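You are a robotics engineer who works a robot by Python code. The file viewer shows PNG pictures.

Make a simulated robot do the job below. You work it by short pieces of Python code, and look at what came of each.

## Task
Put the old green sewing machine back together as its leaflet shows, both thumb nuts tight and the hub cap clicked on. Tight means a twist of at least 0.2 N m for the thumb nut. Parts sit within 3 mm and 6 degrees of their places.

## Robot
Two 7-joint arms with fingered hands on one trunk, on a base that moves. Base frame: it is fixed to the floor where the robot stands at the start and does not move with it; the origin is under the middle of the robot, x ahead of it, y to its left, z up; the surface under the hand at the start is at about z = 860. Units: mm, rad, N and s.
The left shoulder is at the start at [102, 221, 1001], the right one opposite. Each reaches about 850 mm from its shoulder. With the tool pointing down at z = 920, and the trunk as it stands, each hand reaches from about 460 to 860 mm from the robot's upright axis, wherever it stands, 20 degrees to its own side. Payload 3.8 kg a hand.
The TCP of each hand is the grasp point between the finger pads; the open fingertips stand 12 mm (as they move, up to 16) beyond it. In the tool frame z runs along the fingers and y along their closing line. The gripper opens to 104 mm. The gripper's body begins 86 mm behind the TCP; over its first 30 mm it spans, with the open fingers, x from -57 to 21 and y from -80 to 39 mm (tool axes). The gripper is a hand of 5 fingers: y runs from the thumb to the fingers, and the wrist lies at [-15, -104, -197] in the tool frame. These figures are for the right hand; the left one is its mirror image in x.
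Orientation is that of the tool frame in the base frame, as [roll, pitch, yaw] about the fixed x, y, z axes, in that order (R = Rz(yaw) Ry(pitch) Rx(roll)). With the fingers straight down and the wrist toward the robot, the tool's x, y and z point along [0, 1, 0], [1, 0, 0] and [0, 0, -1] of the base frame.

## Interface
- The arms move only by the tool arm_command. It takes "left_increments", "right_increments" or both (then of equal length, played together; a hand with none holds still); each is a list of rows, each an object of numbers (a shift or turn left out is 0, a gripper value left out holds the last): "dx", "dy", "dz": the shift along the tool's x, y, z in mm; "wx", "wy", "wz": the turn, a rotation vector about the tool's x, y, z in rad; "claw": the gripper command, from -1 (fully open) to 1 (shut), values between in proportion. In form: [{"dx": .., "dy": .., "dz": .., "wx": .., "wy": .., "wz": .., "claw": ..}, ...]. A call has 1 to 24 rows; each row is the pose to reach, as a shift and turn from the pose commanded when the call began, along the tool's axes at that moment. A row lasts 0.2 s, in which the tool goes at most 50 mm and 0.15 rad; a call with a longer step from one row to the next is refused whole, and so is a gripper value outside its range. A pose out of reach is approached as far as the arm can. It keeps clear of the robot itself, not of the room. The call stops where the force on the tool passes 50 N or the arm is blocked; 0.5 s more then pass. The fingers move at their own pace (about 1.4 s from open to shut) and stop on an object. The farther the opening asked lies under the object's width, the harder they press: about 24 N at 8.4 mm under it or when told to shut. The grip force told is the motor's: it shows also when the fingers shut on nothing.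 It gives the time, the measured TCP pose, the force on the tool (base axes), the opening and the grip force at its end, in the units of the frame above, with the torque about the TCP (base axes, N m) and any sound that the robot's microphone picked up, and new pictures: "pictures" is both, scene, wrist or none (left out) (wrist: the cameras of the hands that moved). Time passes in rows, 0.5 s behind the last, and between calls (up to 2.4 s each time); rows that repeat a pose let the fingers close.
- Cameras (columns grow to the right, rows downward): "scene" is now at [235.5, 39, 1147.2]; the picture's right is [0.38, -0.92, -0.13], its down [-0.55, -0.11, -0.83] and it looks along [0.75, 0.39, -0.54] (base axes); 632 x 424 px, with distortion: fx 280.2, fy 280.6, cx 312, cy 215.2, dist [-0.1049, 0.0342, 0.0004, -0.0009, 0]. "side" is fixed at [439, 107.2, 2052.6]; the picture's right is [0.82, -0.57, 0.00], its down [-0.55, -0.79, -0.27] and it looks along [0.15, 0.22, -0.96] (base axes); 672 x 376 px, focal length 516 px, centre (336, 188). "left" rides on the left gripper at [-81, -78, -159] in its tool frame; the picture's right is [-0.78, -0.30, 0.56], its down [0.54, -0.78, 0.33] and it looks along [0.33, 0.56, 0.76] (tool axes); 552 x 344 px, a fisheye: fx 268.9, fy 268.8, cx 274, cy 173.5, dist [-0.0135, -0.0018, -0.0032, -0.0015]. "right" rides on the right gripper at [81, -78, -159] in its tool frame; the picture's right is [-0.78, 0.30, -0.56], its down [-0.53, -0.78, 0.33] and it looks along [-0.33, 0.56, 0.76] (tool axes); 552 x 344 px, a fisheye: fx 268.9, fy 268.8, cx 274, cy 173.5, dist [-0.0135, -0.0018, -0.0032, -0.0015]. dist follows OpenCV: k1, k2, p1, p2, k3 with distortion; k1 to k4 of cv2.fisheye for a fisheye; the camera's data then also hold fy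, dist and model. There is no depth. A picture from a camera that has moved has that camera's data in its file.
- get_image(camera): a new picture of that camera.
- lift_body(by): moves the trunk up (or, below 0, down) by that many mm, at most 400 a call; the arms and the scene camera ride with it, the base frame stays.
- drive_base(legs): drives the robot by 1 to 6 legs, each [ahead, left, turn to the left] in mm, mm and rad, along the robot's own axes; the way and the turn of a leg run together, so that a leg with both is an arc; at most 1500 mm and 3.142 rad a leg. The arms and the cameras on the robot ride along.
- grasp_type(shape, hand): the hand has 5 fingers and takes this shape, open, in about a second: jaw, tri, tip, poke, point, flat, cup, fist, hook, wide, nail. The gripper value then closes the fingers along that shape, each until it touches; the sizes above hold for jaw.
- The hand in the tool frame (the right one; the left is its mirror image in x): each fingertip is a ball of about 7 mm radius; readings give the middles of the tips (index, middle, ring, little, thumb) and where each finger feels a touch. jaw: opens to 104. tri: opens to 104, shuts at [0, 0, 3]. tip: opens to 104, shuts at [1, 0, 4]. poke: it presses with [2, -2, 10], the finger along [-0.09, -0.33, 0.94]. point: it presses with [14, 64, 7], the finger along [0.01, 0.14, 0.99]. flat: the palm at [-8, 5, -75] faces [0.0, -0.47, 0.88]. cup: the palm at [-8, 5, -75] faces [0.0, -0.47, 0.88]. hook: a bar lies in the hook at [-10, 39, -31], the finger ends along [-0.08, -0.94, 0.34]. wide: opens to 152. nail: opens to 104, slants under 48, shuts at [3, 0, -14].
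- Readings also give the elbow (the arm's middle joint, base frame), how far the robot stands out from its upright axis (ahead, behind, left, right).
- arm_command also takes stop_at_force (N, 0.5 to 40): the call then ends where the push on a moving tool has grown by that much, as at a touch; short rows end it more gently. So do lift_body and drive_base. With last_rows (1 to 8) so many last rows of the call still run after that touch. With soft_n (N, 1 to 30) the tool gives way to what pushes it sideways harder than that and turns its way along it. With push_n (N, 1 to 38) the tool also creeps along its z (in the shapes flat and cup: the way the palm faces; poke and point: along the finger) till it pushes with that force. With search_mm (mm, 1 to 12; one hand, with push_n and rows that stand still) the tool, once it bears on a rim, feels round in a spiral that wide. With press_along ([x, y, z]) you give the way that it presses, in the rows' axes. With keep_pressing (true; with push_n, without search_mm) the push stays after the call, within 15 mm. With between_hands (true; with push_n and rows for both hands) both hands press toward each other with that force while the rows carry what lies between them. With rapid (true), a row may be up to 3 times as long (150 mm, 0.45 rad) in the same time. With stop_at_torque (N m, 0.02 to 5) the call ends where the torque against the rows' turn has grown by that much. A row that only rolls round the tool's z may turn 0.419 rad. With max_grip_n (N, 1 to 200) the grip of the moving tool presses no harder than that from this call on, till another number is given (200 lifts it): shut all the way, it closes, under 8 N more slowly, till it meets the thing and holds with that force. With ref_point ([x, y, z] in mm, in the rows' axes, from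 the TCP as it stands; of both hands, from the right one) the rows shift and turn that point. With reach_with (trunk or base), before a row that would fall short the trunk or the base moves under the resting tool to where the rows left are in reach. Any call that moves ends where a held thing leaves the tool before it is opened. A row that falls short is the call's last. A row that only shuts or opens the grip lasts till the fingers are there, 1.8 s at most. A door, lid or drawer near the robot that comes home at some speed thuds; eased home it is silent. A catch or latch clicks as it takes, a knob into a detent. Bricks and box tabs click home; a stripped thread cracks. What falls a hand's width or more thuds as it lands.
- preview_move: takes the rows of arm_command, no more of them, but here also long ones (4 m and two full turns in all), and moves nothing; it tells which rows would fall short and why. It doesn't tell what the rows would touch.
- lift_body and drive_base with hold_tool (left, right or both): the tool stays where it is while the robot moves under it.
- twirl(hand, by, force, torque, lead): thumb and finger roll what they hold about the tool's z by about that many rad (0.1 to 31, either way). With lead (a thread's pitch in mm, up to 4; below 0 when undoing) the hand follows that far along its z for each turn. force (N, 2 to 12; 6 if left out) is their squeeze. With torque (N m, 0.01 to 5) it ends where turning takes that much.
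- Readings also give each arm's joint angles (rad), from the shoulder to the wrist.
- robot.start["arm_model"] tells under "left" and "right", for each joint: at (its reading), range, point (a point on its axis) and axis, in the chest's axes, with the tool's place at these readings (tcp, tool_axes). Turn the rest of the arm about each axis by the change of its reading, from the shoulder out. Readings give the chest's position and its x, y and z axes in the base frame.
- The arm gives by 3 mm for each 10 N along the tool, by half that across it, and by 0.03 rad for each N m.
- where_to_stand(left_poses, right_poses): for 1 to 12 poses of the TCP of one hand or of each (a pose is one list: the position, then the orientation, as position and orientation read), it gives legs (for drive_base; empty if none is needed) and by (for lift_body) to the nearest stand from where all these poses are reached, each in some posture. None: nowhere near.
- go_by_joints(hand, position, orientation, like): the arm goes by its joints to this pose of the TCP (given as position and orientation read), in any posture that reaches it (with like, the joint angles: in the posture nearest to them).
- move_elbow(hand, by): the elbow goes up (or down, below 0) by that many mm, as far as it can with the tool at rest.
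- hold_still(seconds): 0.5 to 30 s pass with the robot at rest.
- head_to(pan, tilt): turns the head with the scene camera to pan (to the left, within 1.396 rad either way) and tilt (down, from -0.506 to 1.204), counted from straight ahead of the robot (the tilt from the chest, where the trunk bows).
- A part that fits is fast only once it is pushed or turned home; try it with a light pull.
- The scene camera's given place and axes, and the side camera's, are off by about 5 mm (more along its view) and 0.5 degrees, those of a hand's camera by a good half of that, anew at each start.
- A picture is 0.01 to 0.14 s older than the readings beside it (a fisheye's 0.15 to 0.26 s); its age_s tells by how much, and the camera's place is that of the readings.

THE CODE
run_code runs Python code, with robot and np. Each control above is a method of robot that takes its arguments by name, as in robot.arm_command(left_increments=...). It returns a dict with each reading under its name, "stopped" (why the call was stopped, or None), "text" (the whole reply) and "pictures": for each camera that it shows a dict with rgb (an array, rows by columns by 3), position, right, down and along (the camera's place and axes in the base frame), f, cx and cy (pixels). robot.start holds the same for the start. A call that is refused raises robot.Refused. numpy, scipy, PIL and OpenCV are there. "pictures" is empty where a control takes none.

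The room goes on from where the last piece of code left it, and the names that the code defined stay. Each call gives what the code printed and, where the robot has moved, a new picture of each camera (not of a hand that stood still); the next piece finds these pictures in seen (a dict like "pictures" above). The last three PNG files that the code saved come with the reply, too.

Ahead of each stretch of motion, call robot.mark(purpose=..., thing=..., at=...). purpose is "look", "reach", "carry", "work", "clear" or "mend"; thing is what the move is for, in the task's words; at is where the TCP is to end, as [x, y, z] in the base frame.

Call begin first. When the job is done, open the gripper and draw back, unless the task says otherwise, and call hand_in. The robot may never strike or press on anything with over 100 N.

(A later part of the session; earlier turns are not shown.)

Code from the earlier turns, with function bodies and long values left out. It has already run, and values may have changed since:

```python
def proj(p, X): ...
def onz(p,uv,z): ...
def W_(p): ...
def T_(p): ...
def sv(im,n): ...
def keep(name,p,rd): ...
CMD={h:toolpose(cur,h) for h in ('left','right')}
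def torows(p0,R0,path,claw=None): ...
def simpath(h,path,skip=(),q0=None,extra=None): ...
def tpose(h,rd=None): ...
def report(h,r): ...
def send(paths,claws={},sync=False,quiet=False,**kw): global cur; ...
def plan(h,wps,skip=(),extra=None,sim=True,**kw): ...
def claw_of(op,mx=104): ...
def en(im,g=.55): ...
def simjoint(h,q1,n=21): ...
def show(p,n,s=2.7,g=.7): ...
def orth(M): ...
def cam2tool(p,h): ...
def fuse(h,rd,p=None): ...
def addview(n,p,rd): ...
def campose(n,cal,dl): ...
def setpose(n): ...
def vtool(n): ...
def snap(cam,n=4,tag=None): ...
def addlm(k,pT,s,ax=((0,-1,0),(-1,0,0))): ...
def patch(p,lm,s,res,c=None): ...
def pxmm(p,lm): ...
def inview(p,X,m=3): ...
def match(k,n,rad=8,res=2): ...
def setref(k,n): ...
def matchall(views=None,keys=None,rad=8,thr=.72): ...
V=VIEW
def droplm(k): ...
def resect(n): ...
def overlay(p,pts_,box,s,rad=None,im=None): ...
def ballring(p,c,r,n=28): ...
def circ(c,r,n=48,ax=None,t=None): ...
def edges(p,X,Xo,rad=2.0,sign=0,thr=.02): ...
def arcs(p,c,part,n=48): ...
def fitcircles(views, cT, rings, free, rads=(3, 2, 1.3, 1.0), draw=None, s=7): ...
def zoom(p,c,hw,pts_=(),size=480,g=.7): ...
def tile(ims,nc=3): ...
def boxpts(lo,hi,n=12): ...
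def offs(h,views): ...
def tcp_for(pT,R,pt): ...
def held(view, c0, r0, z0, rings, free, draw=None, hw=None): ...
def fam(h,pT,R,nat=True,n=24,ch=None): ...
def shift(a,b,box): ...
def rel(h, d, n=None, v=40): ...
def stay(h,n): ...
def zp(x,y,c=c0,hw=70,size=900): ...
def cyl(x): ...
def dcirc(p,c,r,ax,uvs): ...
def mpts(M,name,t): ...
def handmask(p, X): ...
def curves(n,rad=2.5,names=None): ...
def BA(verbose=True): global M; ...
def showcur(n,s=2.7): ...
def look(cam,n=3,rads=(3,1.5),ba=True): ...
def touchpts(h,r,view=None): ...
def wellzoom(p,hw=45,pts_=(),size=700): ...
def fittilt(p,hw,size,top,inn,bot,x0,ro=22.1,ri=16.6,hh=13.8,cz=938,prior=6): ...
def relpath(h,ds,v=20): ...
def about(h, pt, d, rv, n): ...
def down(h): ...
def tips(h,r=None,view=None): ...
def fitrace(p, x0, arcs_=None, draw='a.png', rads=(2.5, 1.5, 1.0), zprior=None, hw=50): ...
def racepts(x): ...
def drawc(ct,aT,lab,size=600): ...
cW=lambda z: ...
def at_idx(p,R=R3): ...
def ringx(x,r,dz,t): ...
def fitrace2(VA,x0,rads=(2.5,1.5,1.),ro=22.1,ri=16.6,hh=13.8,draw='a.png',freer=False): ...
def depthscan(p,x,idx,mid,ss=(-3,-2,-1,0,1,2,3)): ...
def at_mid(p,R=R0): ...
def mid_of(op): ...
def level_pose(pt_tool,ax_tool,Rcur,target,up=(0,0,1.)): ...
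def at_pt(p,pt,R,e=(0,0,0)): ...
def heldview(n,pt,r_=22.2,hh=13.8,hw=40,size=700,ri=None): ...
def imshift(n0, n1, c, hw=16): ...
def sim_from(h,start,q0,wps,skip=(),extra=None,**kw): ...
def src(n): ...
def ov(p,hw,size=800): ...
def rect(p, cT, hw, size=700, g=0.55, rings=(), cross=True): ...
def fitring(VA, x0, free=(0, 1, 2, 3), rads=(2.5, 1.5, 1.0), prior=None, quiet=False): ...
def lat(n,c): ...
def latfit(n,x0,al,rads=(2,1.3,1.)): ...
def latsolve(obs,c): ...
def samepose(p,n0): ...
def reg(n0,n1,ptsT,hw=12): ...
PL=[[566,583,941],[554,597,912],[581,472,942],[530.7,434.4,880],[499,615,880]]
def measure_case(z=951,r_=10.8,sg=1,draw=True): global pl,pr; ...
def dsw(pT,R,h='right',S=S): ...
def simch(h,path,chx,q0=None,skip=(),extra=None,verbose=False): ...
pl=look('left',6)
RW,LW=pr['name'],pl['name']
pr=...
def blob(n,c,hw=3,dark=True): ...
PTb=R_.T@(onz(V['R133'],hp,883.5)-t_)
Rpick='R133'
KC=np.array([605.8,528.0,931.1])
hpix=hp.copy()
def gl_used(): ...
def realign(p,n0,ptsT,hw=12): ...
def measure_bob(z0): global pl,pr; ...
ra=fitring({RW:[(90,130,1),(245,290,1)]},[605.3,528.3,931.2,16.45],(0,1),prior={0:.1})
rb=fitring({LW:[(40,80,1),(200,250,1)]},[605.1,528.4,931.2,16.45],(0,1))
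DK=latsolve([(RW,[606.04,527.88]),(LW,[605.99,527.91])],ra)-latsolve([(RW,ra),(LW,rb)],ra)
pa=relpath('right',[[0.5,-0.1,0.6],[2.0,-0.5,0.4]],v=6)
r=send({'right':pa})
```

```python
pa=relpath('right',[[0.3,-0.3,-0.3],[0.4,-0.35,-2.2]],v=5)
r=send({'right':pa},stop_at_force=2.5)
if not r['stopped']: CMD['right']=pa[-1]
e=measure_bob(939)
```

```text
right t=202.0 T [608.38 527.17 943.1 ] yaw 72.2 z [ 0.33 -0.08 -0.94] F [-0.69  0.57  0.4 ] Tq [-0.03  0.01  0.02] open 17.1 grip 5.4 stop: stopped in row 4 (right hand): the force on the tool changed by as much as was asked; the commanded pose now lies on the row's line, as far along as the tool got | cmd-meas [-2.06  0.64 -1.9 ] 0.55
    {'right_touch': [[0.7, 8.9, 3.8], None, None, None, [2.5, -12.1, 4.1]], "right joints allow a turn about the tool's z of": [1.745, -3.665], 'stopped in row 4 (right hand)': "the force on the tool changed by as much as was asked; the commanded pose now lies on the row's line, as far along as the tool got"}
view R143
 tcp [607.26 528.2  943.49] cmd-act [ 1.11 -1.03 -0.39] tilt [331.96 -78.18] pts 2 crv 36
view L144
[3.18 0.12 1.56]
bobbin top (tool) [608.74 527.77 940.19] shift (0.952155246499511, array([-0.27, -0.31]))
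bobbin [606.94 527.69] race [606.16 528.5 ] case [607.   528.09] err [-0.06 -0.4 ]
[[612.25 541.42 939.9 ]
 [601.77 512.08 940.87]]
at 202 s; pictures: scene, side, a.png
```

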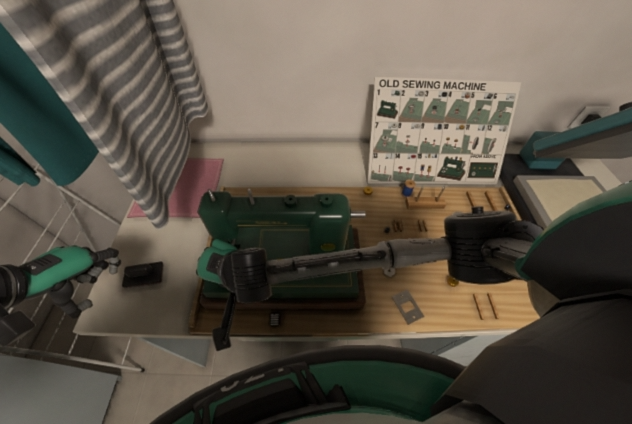

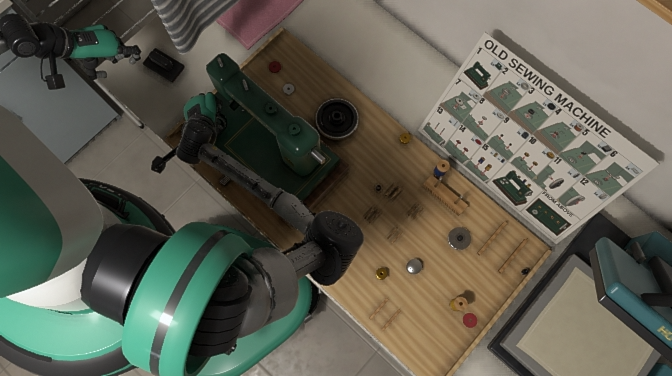

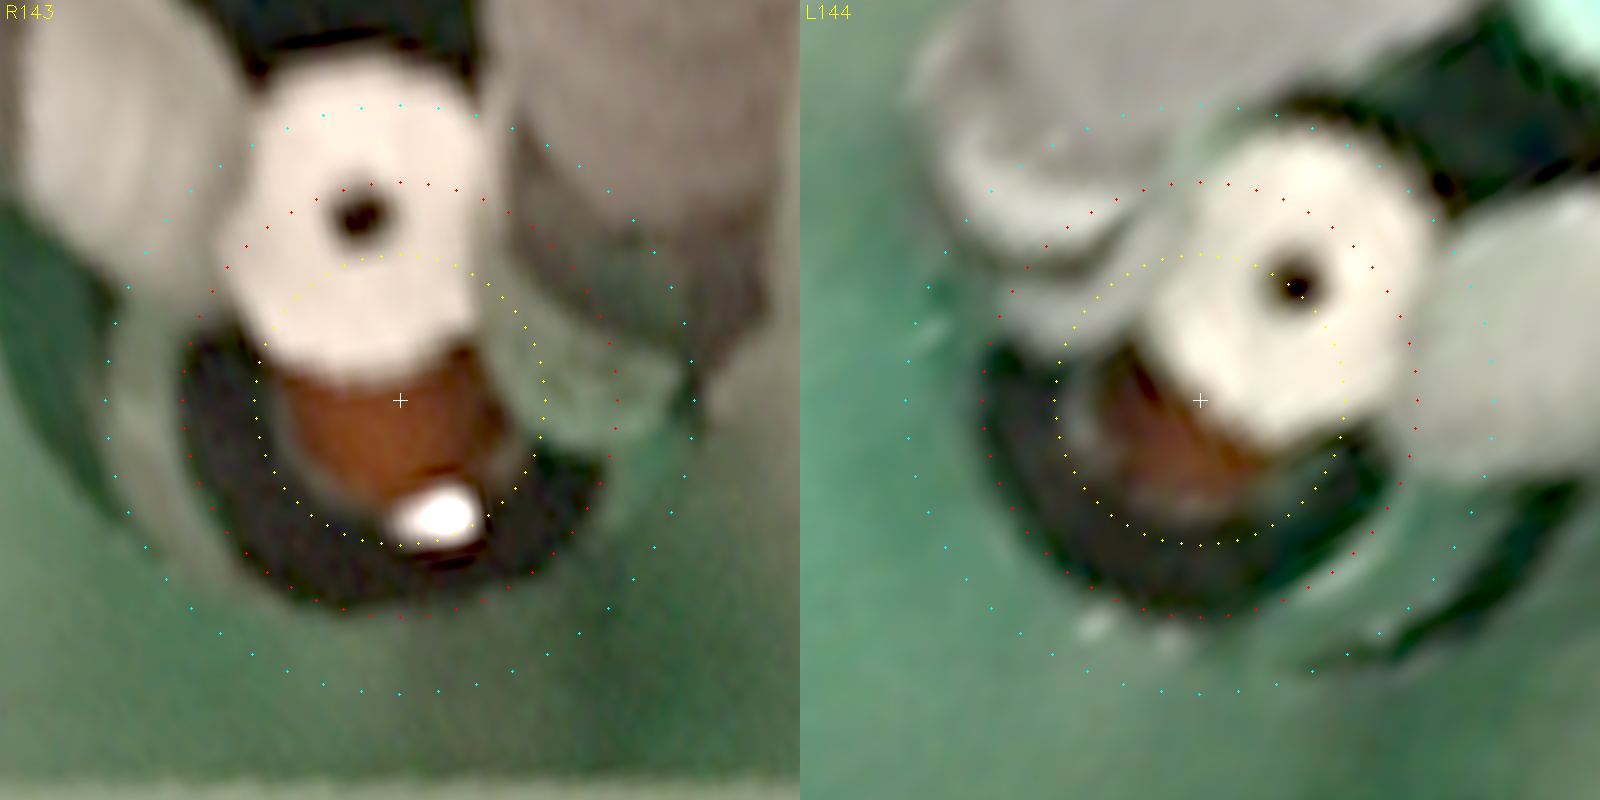

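```python
CMD['right']=(pa[-1][0]*[1,1,0]+[0,0,943.1],pa[-1][1])
robot.mark(purpose='work',thing='bobbin',at=[float(x) for x in CMD['right'][0]+W_([-1,0.3,-2])])
pa=rel('right',[-1.2,0.4,0],6)
r=send({'right':pa},push_n=2,press_along=down('right'))
print(r['text'][:300] if r['stopped'] else '')
e=measure_bob(939)
```

```text
right t=203.6 T [605.57 528.83 944.5 ] yaw 72.2 z [ 0.33 -0.08 -0.94] F [ 0.39 -1.01  3.3 ] Tq [-0.02 -0.02  0.02] open 13.6 grip 6.0 stop: None | cmd-meas [-0.46 -0.63 -1.4 ] 0.55
    {'right_touch': [[-0.1, 10.2, 3.8], None, None, None, [1.7, -14.8, 6.2]], "right joints allow a turn about the tool's z of": [1.745, -3.665]}

view R145
 tcp [605.89 528.47 944.43] cmd-act [-0.78 -0.27 -1.33] tilt [333.46 -77.18] pts 2 crv 39
view L146
[ 2.58 -0.46  1.51]
bobbin top (tool) [607.37 528.05 941.13] shift (0.9315647842567629, array([-0.4 , -0.53]))
bobbin [606.57 528.42] race [606.19 528.46] case [607.03 528.05] err [-0.46  0.37]
[[611.63 541.96 941.43]
 [602.46 512.87 940.99]]
at 204 s; pictures: scene, right, side, a.png
```

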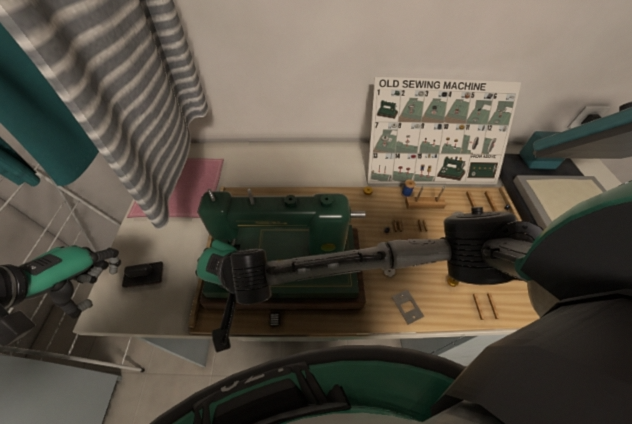

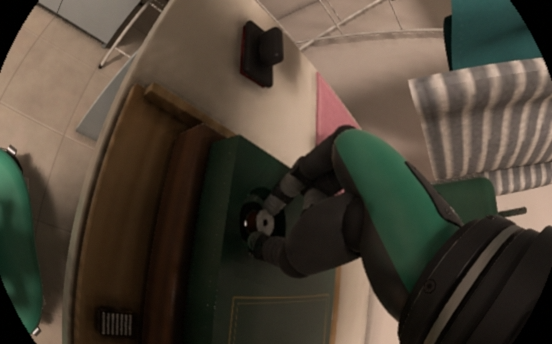

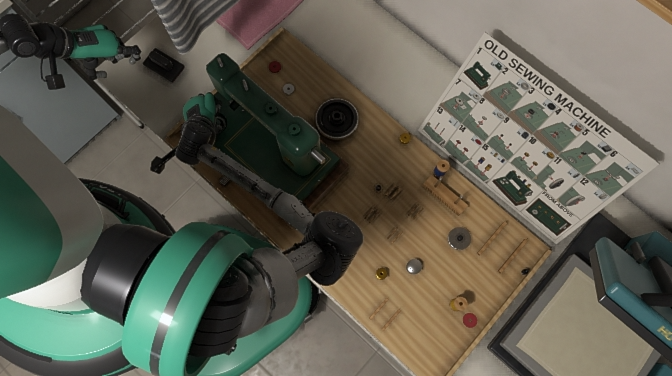

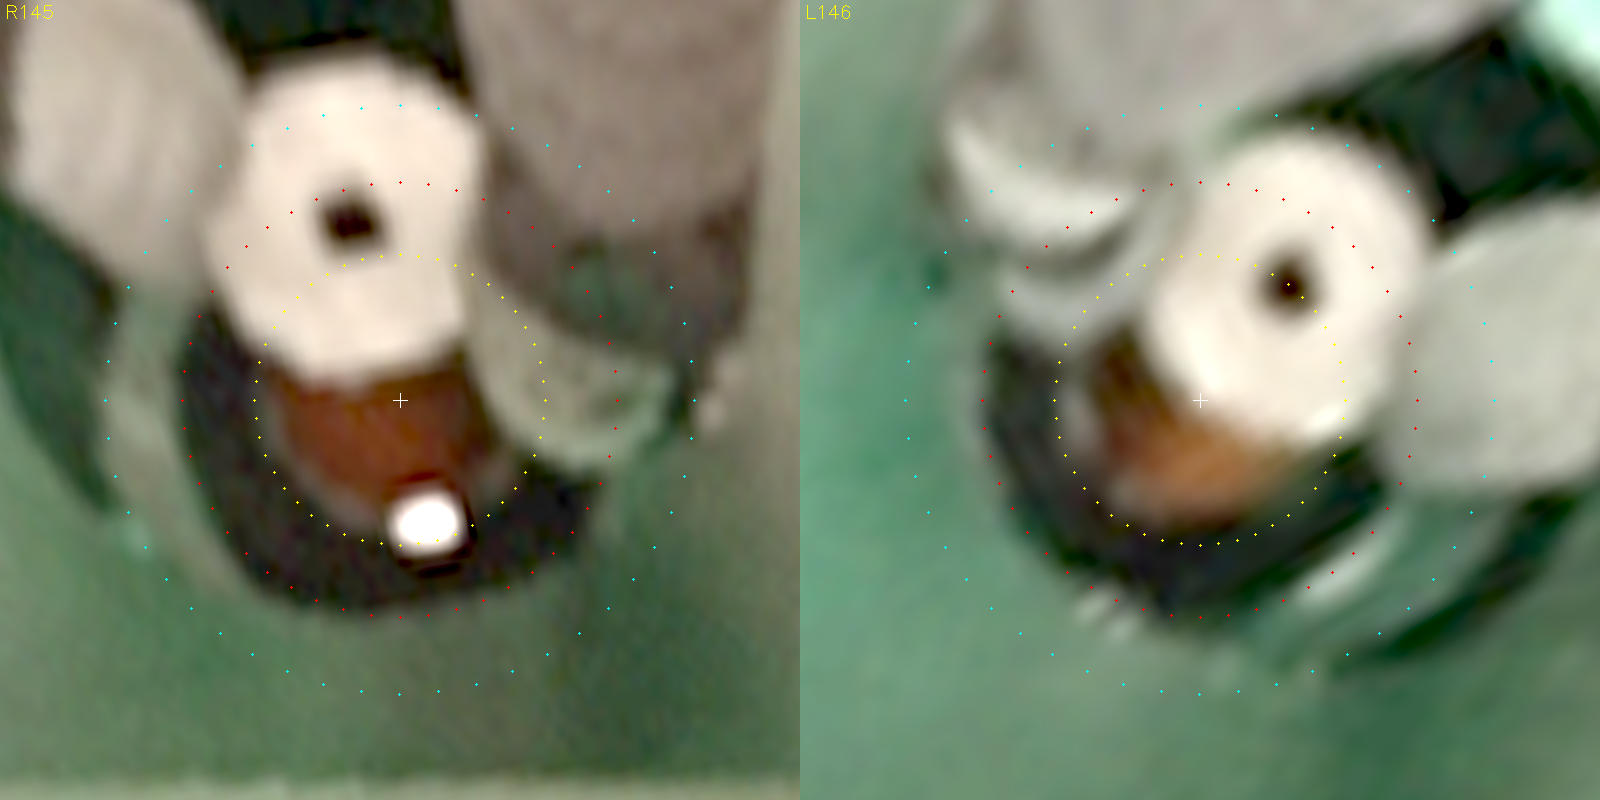

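```python
CMD['right']=(pa[-1][0]*[1,1,0]+[0,0,943.4],pa[-1][1])
pa=rel('right',[-0.3,-0.3,1.0],2)
r=send({'right':pa+[pa[-1]]}); CMD['right']=pa[-1]
e=measure_bob(939)
n,m=pr['name'],pl['name']
print('bottom R',fitring({n:[(105,170,-1),(225,255,-1)]},[606,528,931.8,10.4],(0,1)))
print('bottom L',fitring({m:[(65,205,-1)]},[606,528,931.8,10.4],(0,1)))
```

```text
right t=204.4 T [605.34 526.01 944.7 ] yaw 72.2 z [ 0.33 -0.08 -0.94] F [1.35 0.51 1.3 ] Tq [-0.01 -0.01  0.02] open 13.5 grip 6.4 stop: None | cmd-meas [-0.53  1.89 -0.3 ] 0.55
    {'right_touch': [[-0.2, 10.6, 4.0], None, None, None, [1.9, -12.8, 5.1]], "right joints allow a turn about the tool's z of": [1.745, -3.665]}
view R147
 tcp [605.4  527.77 944.45] cmd-act [-0.59  0.14 -0.05] tilt [332.93 -77.01] pts 2 crv 39
view L148
[ 3.01 -0.2   1.56]
bobbin top (tool) [606.88 527.34 941.15] shift (0.9305442842041775, array([-0.31, -0.49]))
bobbin [606.24 527.77] race [605.93 528.34] case [606.77 527.93] err [-0.52 -0.16]
[[611.16 541.25 941.45]
 [600.9  512.43 940.18]]
[604.84 526.99 931.8   10.4 ] n 23 med 0.23 [('R147', -0.09), ('R147', 0.06)]
bottom R [604.84 526.99 931.8   10.4 ]
[605.46 528.7  931.8   10.4 ] n 31 med 0.23 [('L148', 0.05)]
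bottom L [605.46 528.7  931.8   10.4 ]
at 204 s; pictures: scene, side, a.png
```

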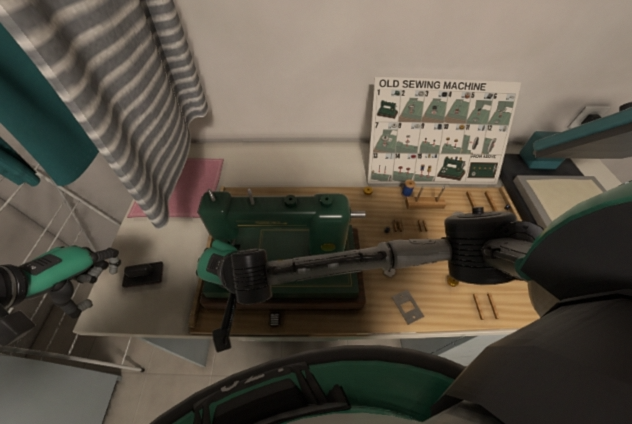

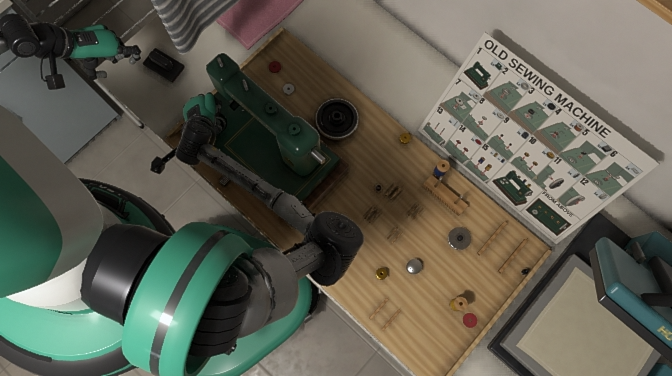

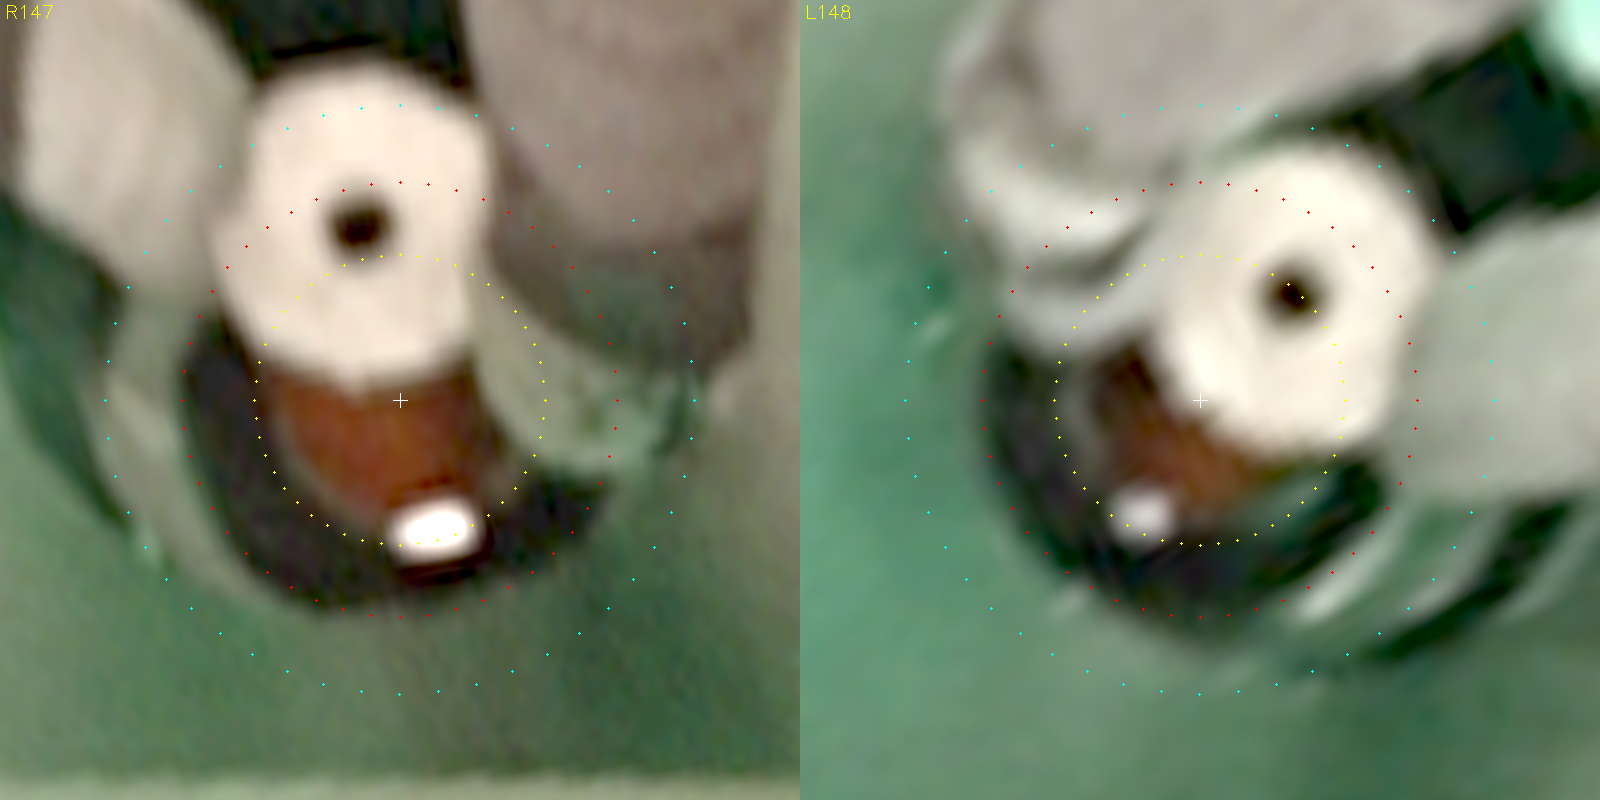

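```python
pa=rel('right',[0,0.1,2.2],2)
r=send({'right':pa+[pa[-1]]*2},{'right':1},max_grip_n=3); CMD['right']=pa[-1]
e=measure_bob(939)
```

```text
right t=205.7 T [604.93 528.26 946.4 ] yaw 72.2 z [ 0.33 -0.08 -0.94] F [0.55 0.59 0.1 ] Tq [0.01 0.02 0.02] open 16.0 grip 2.9 stop: None | cmd-meas [-0.12 -0.25  0.2 ] 0.55
    {'left_mean force': [0.05, 0.01, 0.28], 'right_mean force': [0.02, 0.22, -0.24], 'right_touch': [[-0.5, 8.7, 4.8], None, None, None, [0.9, -10.5, 3.5]], "right joints allow a turn about the tool's z of": [1.745, -3.665]}
view R149
 tcp [605.35 527.82 946.05] cmd-act [-0.54  0.18  0.55] tilt [332.16 -76.76] pts 2 crv 38
view L150
[3.05 0.19 1.44]
bobbin top (tool) [606.83 527.4  942.75] shift (0.9240267611945141, array([-0.77,  0.09]))
bobbin [605.34 527.14] race [605.68 528.17] case [606.52 527.76] err [-1.18 -0.62]
[[611.11 541.31 943.05]
 [600.6  511.62 941.97]]
at 206 s; pictures: scene, side, a.png
```

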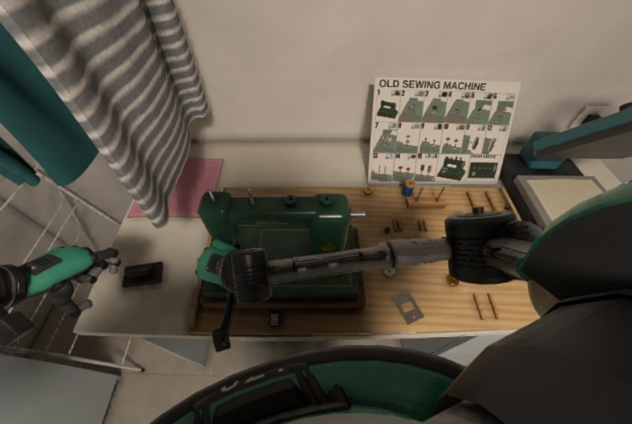

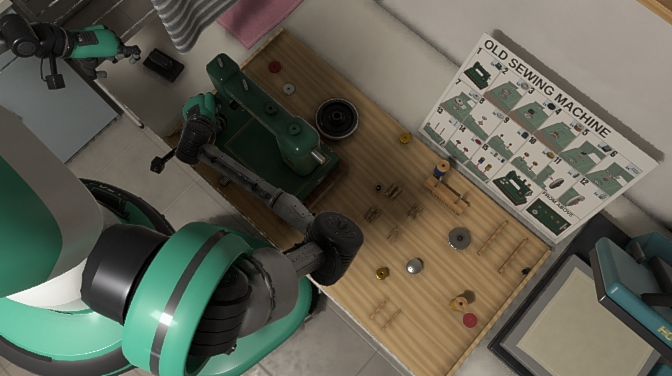

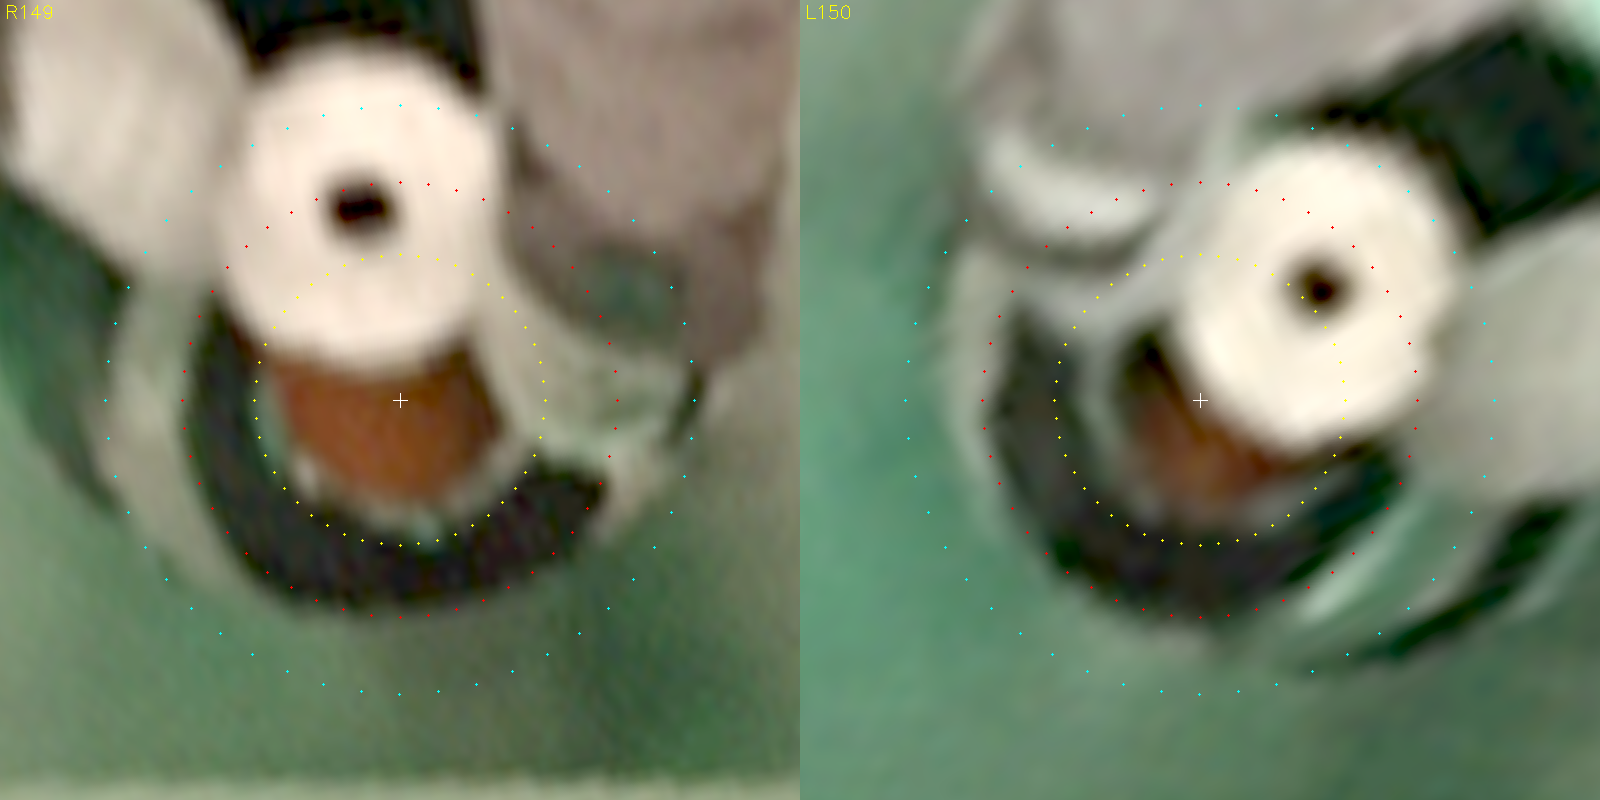

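```python
pa=rel('right',[0.8,0.7,-0.1],2)
r=send({'right':pa}); CMD['right']=pa[-1]
e=measure_bob(939)
n,m=pr['name'],pl['name']
xa=fitring({n:[(100,260,-1)]},[606,528,932.5,10.4],(0,1)); xb=fitring({m:[(60,215,-1)]},[606,528,932.5,10.4],(0,1)); print('bottom',latsolve([(n,xa),(m,xb)],xa))
```

```text
right t=206.2 T [606.21 528.48 945.7 ] yaw 72.2 z [ 0.33 -0.08 -0.94] F [-1.49 -0.69  0.9 ] Tq [0.   0.01 0.  ] open 15.7 grip 2.7 stop: None | cmd-meas [-0.6   0.22  0.8 ] 0.55
    {'right_touch': [[-0.4, 9.1, 4.5], None, None, None, [0.4, -10.8, 3.5]], "right joints allow a turn about the tool's z of": [1.745, -3.665]}
view R151
 tcp [605.86 527.82 945.52] cmd-act [-0.25  0.89  0.98] tilt [331.2  -77.41] pts 2 crv 39
view L152
[3.19 0.13 1.56]
bobbin top (tool) [607.33 527.39 942.21] shift (0.9447380069686444, array([-0.38,  0.11]))
bobbin [605.65 527.07] race [606.02 528.02] case [606.86 527.61] err [-1.21 -0.54]
[[611.61 541.3  942.5 ]
 [601.09 511.61 941.45]]
[605.23 526.87 932.5   10.4 ] n 33 med 0.36 [('R151', 0.04)]
[605.44 527.21 932.5   10.4 ] n 36 med 0.08 [('L152', -0.01)]
bottom [605.68 526.98]
at 206 s; pictures: scene, side, a.png
```

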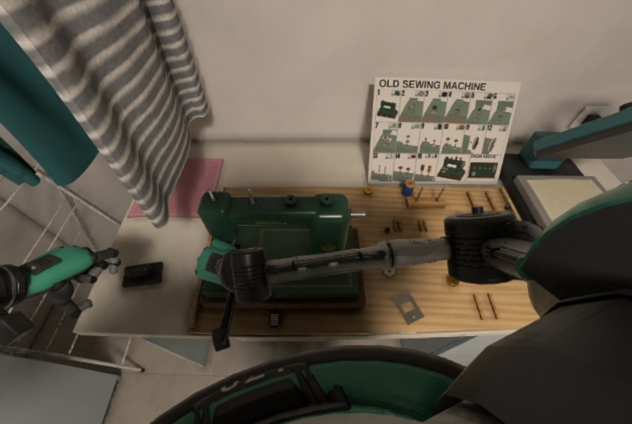

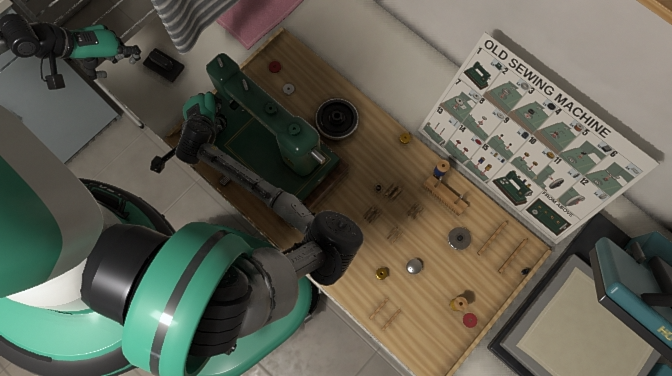

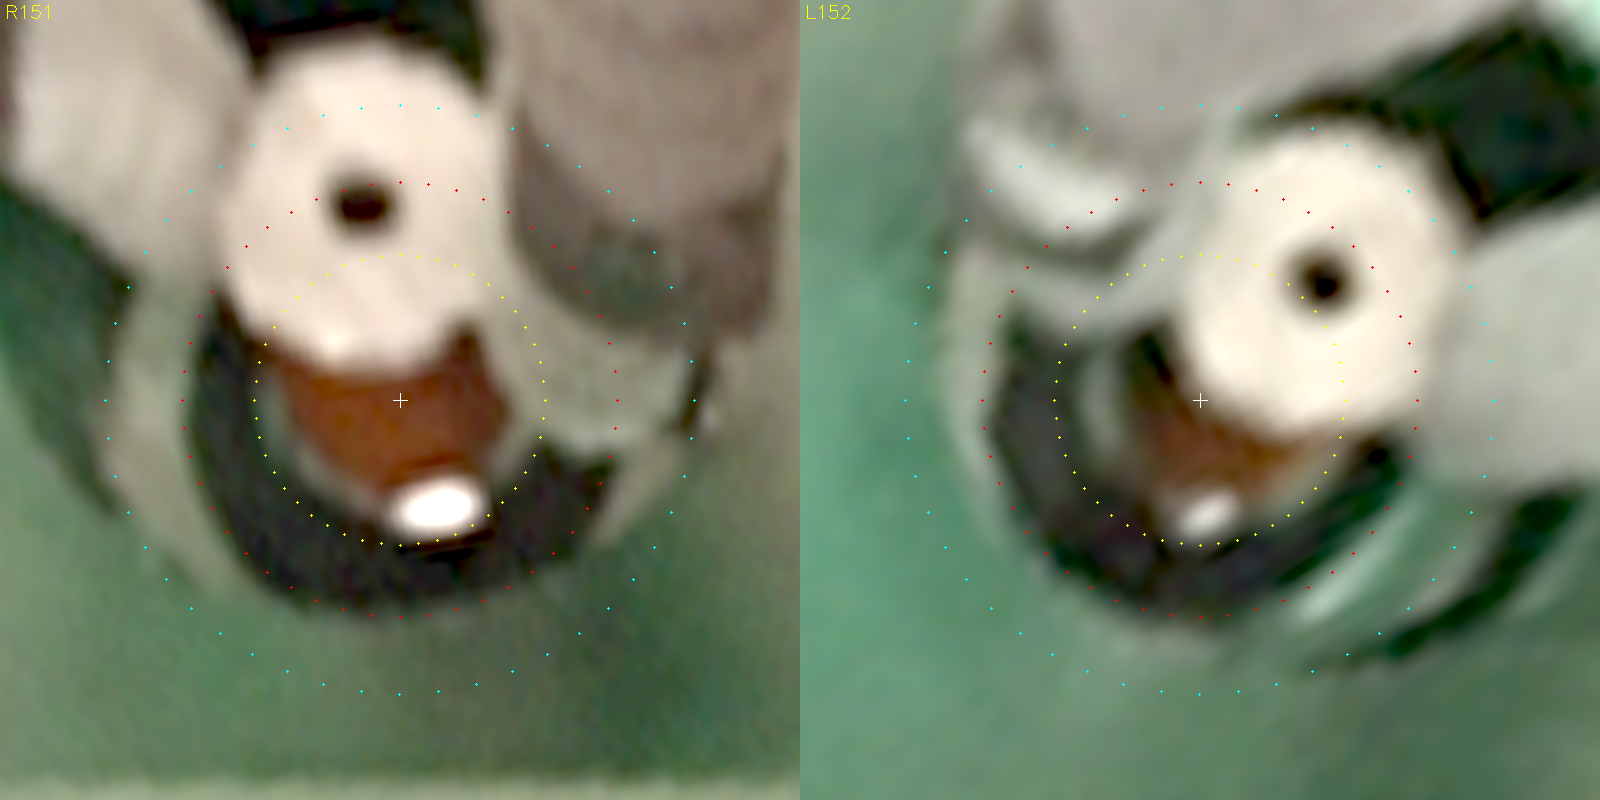

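```python
pa=rel('right',[0.35,0.5,0.0],2)
r=send({'right':pa}); CMD['right']=pa[-1]
e=measure_bob(939)
n,m=pr['name'],pl['name']
xa=fitring({n:[(100,260,-1)]},[606,528,932.5,10.4],(0,1)); xb=fitring({m:[(60,215,-1)]},[606,528,932.5,10.4],(0,1)); print('bottom',latsolve([(n,xa),(m,xb)],xa))
```

```text
right t=206.8 T [606.9  527.91 946.  ] yaw 72.2 z [ 0.33 -0.08 -0.94] F [-0.11 -0.49 -0.4 ] Tq [-0.   -0.02 -0.01] open 15.7 grip 2.7 stop: None | cmd-meas [-0.94  1.29  0.5 ] 0.55
    {'right_touch': [[-0.2, 9.5, 4.0], None, None, None, [0.9, -10.9, 3.2]], "right joints allow a turn about the tool's z of": [1.745, -3.665]}
view R153
 tcp [606.41 528.98 946.01] cmd-act [-0.45  0.22  0.49] tilt [333.18 -77.17] pts 3 crv 39
view L154
[3.19 0.11 1.58]
bobbin top (tool) [607.89 528.56 942.71] shift (0.9455176873460319, array([-0.36,  0.09]))
bobbin [606.86 528.44] race [606.16 528.  ] case [607.   527.58] err [-0.14  0.86]
[[612.19 542.46 943.01]
 [601.65 512.78 941.93]]
[606.19 528.35 932.5   10.4 ] n 38 med 0.33 [('R153', 0.02)]
[607.73 528.51 932.5   10.4 ] n 30 med 0.14 [('L154', 0.02)]
bottom [607.53 528.69]
at 207 s; pictures: scene, side, a.png
```

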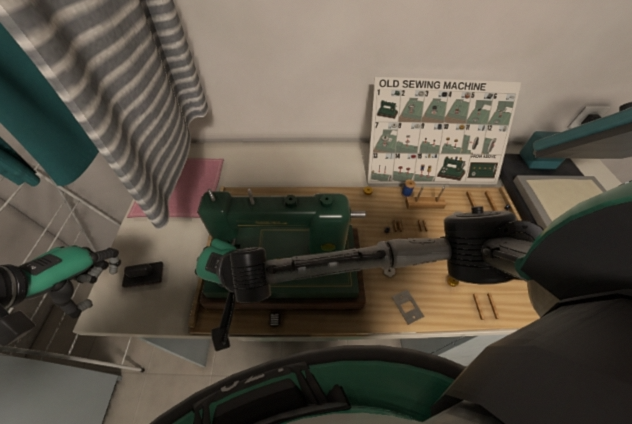

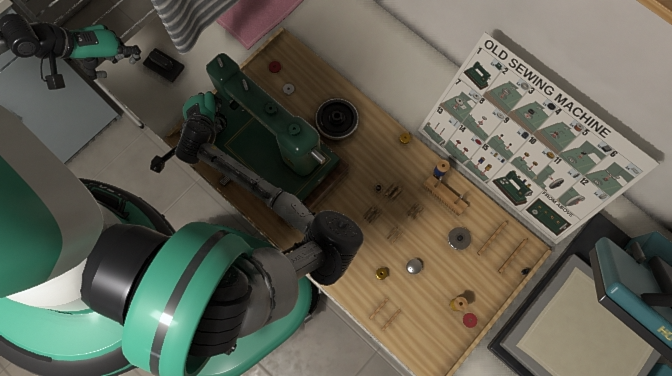

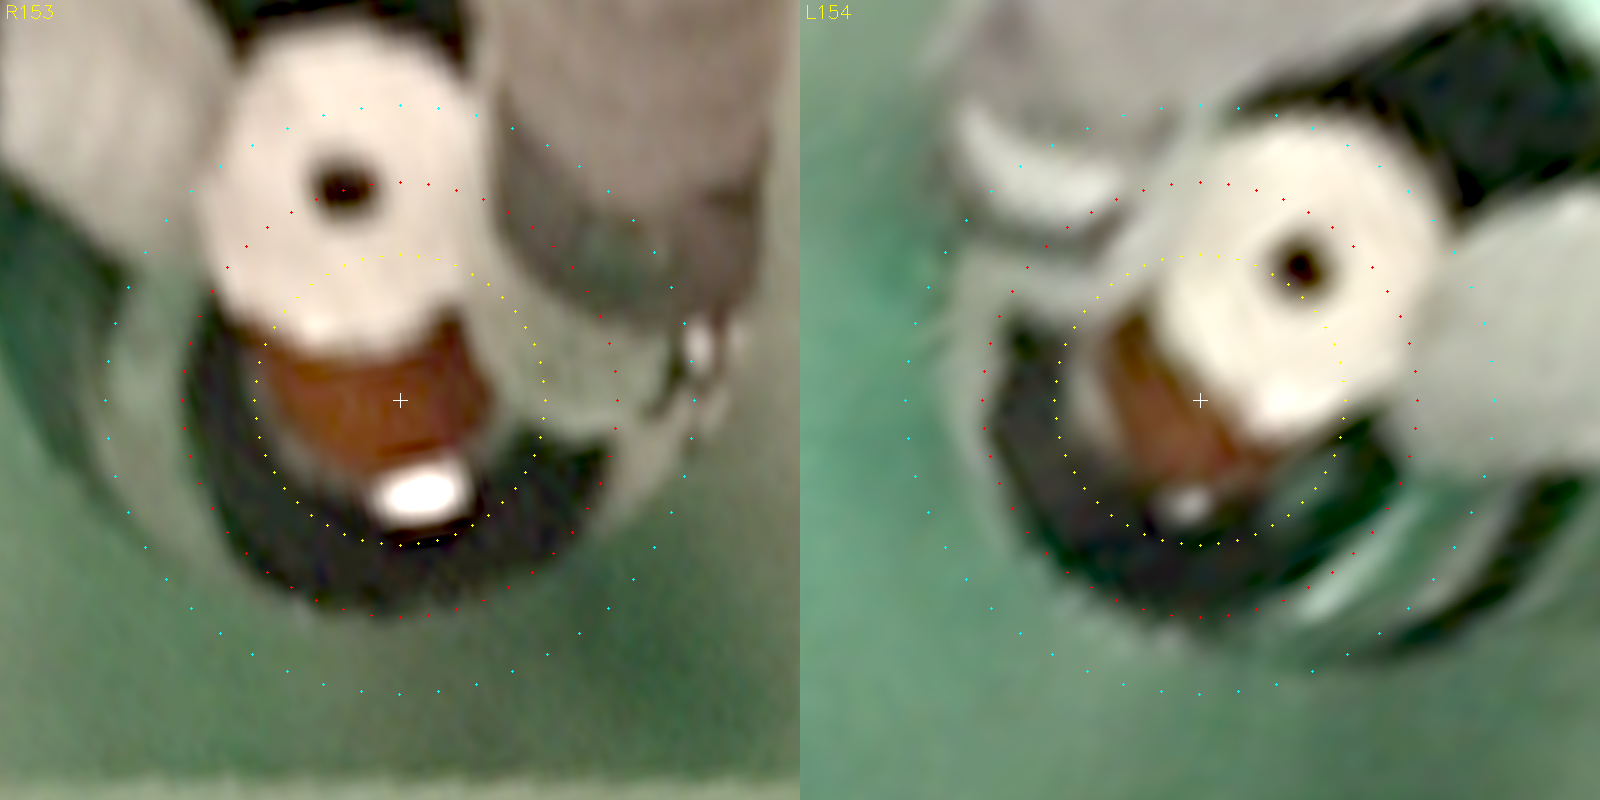

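```python
pa=rel('right',[-0.35,-0.4,-0.2],2)
r=send({'right':pa}); CMD['right']=pa[-1]
e=measure_bob(939)
n,m=pr['name'],pl['name']
xa=fitring({n:[(100,260,-1)]},[606,528,932.5,10.4],(0,1)); xb=fitring({m:[(60,215,-1)]},[606,528,932.5,10.4],(0,1)); print('bottom',latsolve([(n,xa),(m,xb)],xa))
```

```text
right t=207.3 T [606.95 528.11 946.  ] yaw 72.2 z [ 0.33 -0.08 -0.94] F [ 1.09 -0.15 -0.8 ] Tq [ 0.01  0.02 -0.02] open 15.7 grip 3.1 stop: None | cmd-meas [-1.34  0.7   0.3 ] 0.55
    {'right_touch': [[0.9, 9.2, 3.3], None, None, None, [0.3, -11.1, 3.4]], "right joints allow a turn about the tool's z of": [1.745, -3.665]}
view R155
 tcp [606.96 529.06 946.17] cmd-act [-1.35 -0.25  0.13] tilt [331.77 -77.65] pts 3 crv 40
view L156
[3.25 0.13 1.58]
bobbin top (tool) [608.43 528.63 942.87] shift (0.9502405909592272, array([-0.41,  0.1 ]))
bobbin [607.02 528.42] race [606.28 527.91] case [607.12 527.5 ] err [-0.1   0.93]
[[612.72 542.53 943.16]
 [602.19 512.85 942.11]]
[606.69 528.2  932.5   10.4 ] n 38 med 0.20 [('R155', -0.02)]
[608.37 528.42 932.5   10.4 ] n 31 med 0.15 [('L156', 0.03)]
bottom [608.2  528.58]
at 207 s; pictures: scene, side, a.png
```

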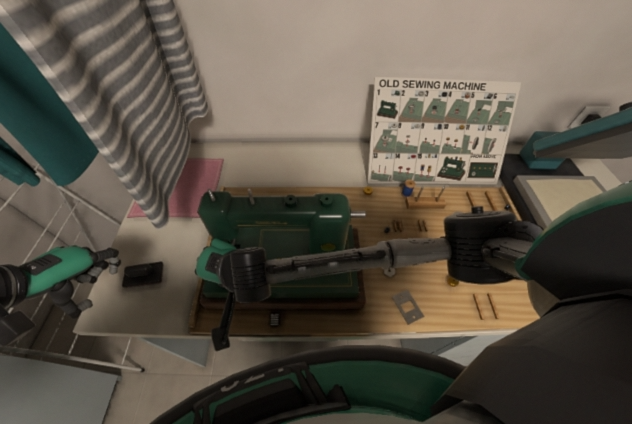

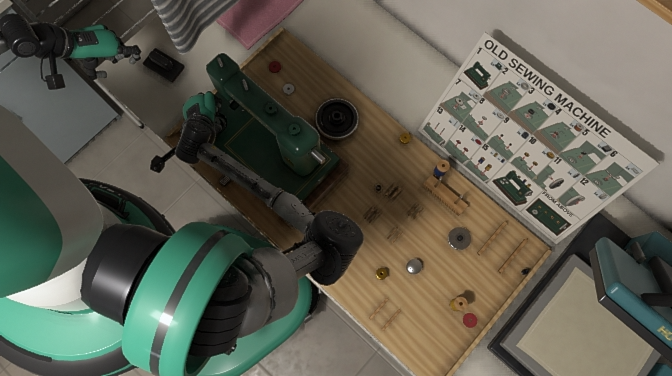

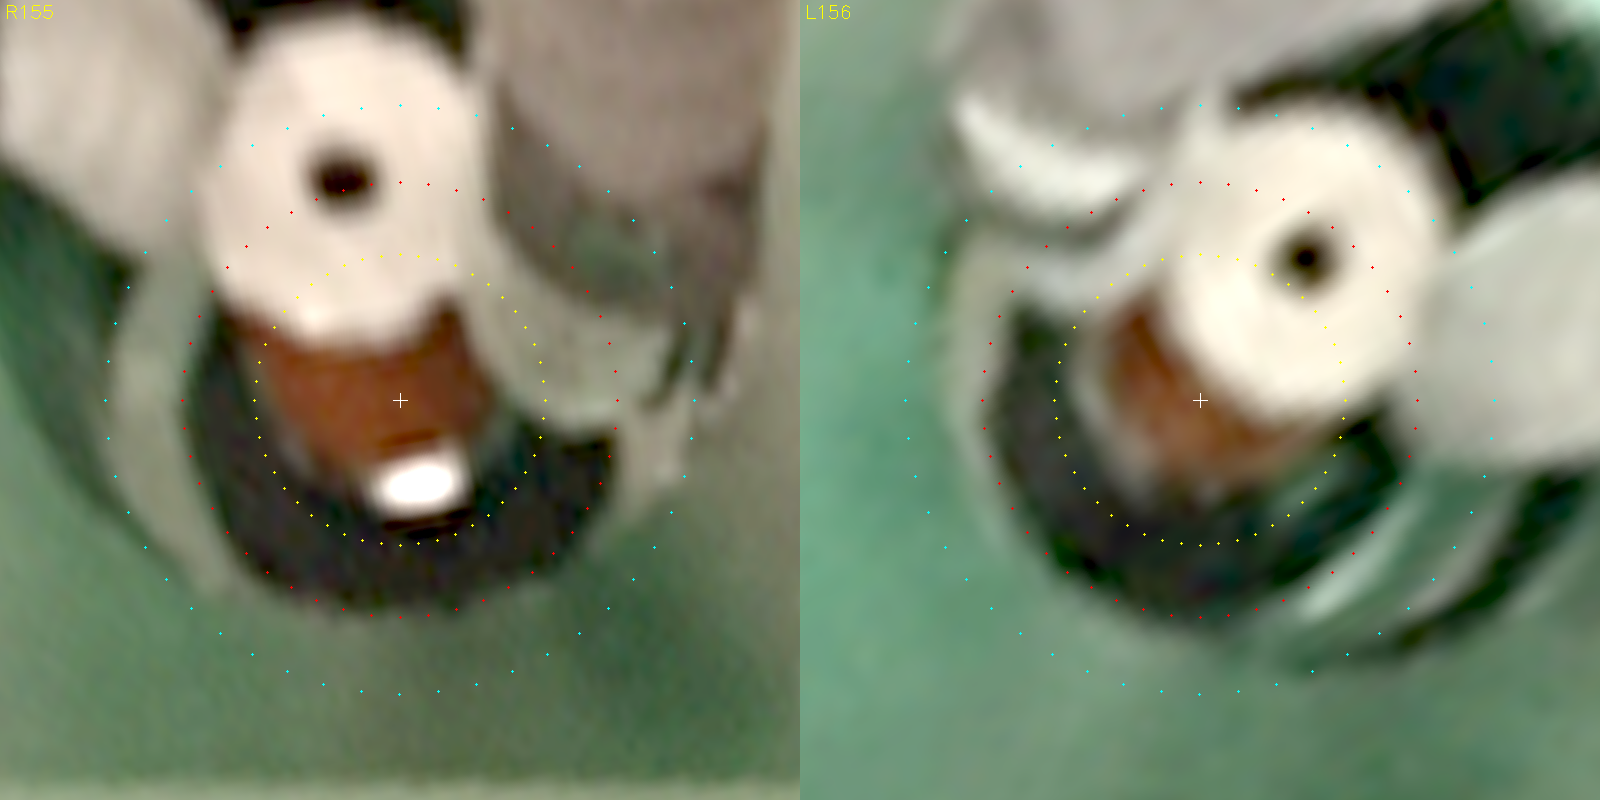

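```python
pa=rel('right',[-0.35,-0.3,-0.2],2)
r=send({'right':pa}); CMD['right']=pa[-1]
e=measure_bob(939)
n,m=pr['name'],pl['name']
xa=fitring({n:[(100,260,-1)]},[606,528,932.5,10.4],(0,1)); xb=fitring({m:[(60,215,-1)]},[606,528,932.5,10.4],(0,1)); print('bottom',latsolve([(n,xa),(m,xb)],xa))
```

```text
right t=207.8 T [606.97 528.21 945.8 ] yaw 72.2 z [ 0.33 -0.08 -0.94] F [-0.08 -0.8   0.5 ] Tq [ 0.   -0.03 -0.01] open 15.7 grip 3.3 stop: None | cmd-meas [-1.71  0.3   0.3 ] 0.55
    {'right_touch': [[0.2, 8.5, 4.2], None, None, None, [0.9, -11.3, 2.5]], "right joints allow a turn about the tool's z of": [1.745, -3.665]}
view R157
 tcp [606.8  529.21 946.14] cmd-act [-1.54 -0.71 -0.04] tilt [332.08 -77.14] pts 3 crv 40
view L158
[3.13 0.1  1.54]
bobbin top (tool) [608.28 528.79 942.84] shift (0.9457122791103594, array([-0.38,  0.09]))
bobbin [606.94 528.59] race [606.08 528.1 ] case [606.92 527.68] err [0.03 0.91]
[[612.56 542.7  943.13]
 [602.05 513.01 942.07]]
[606.65 528.59 932.5   10.4 ] n 39 med 0.23 [('R157', 0.03)]
[607.75 528.6  932.5   10.4 ] n 28 med 0.10 [('L158', 0.01)]
bottom [607.51 528.81]
at 208 s; pictures: scene, side, a.png
```

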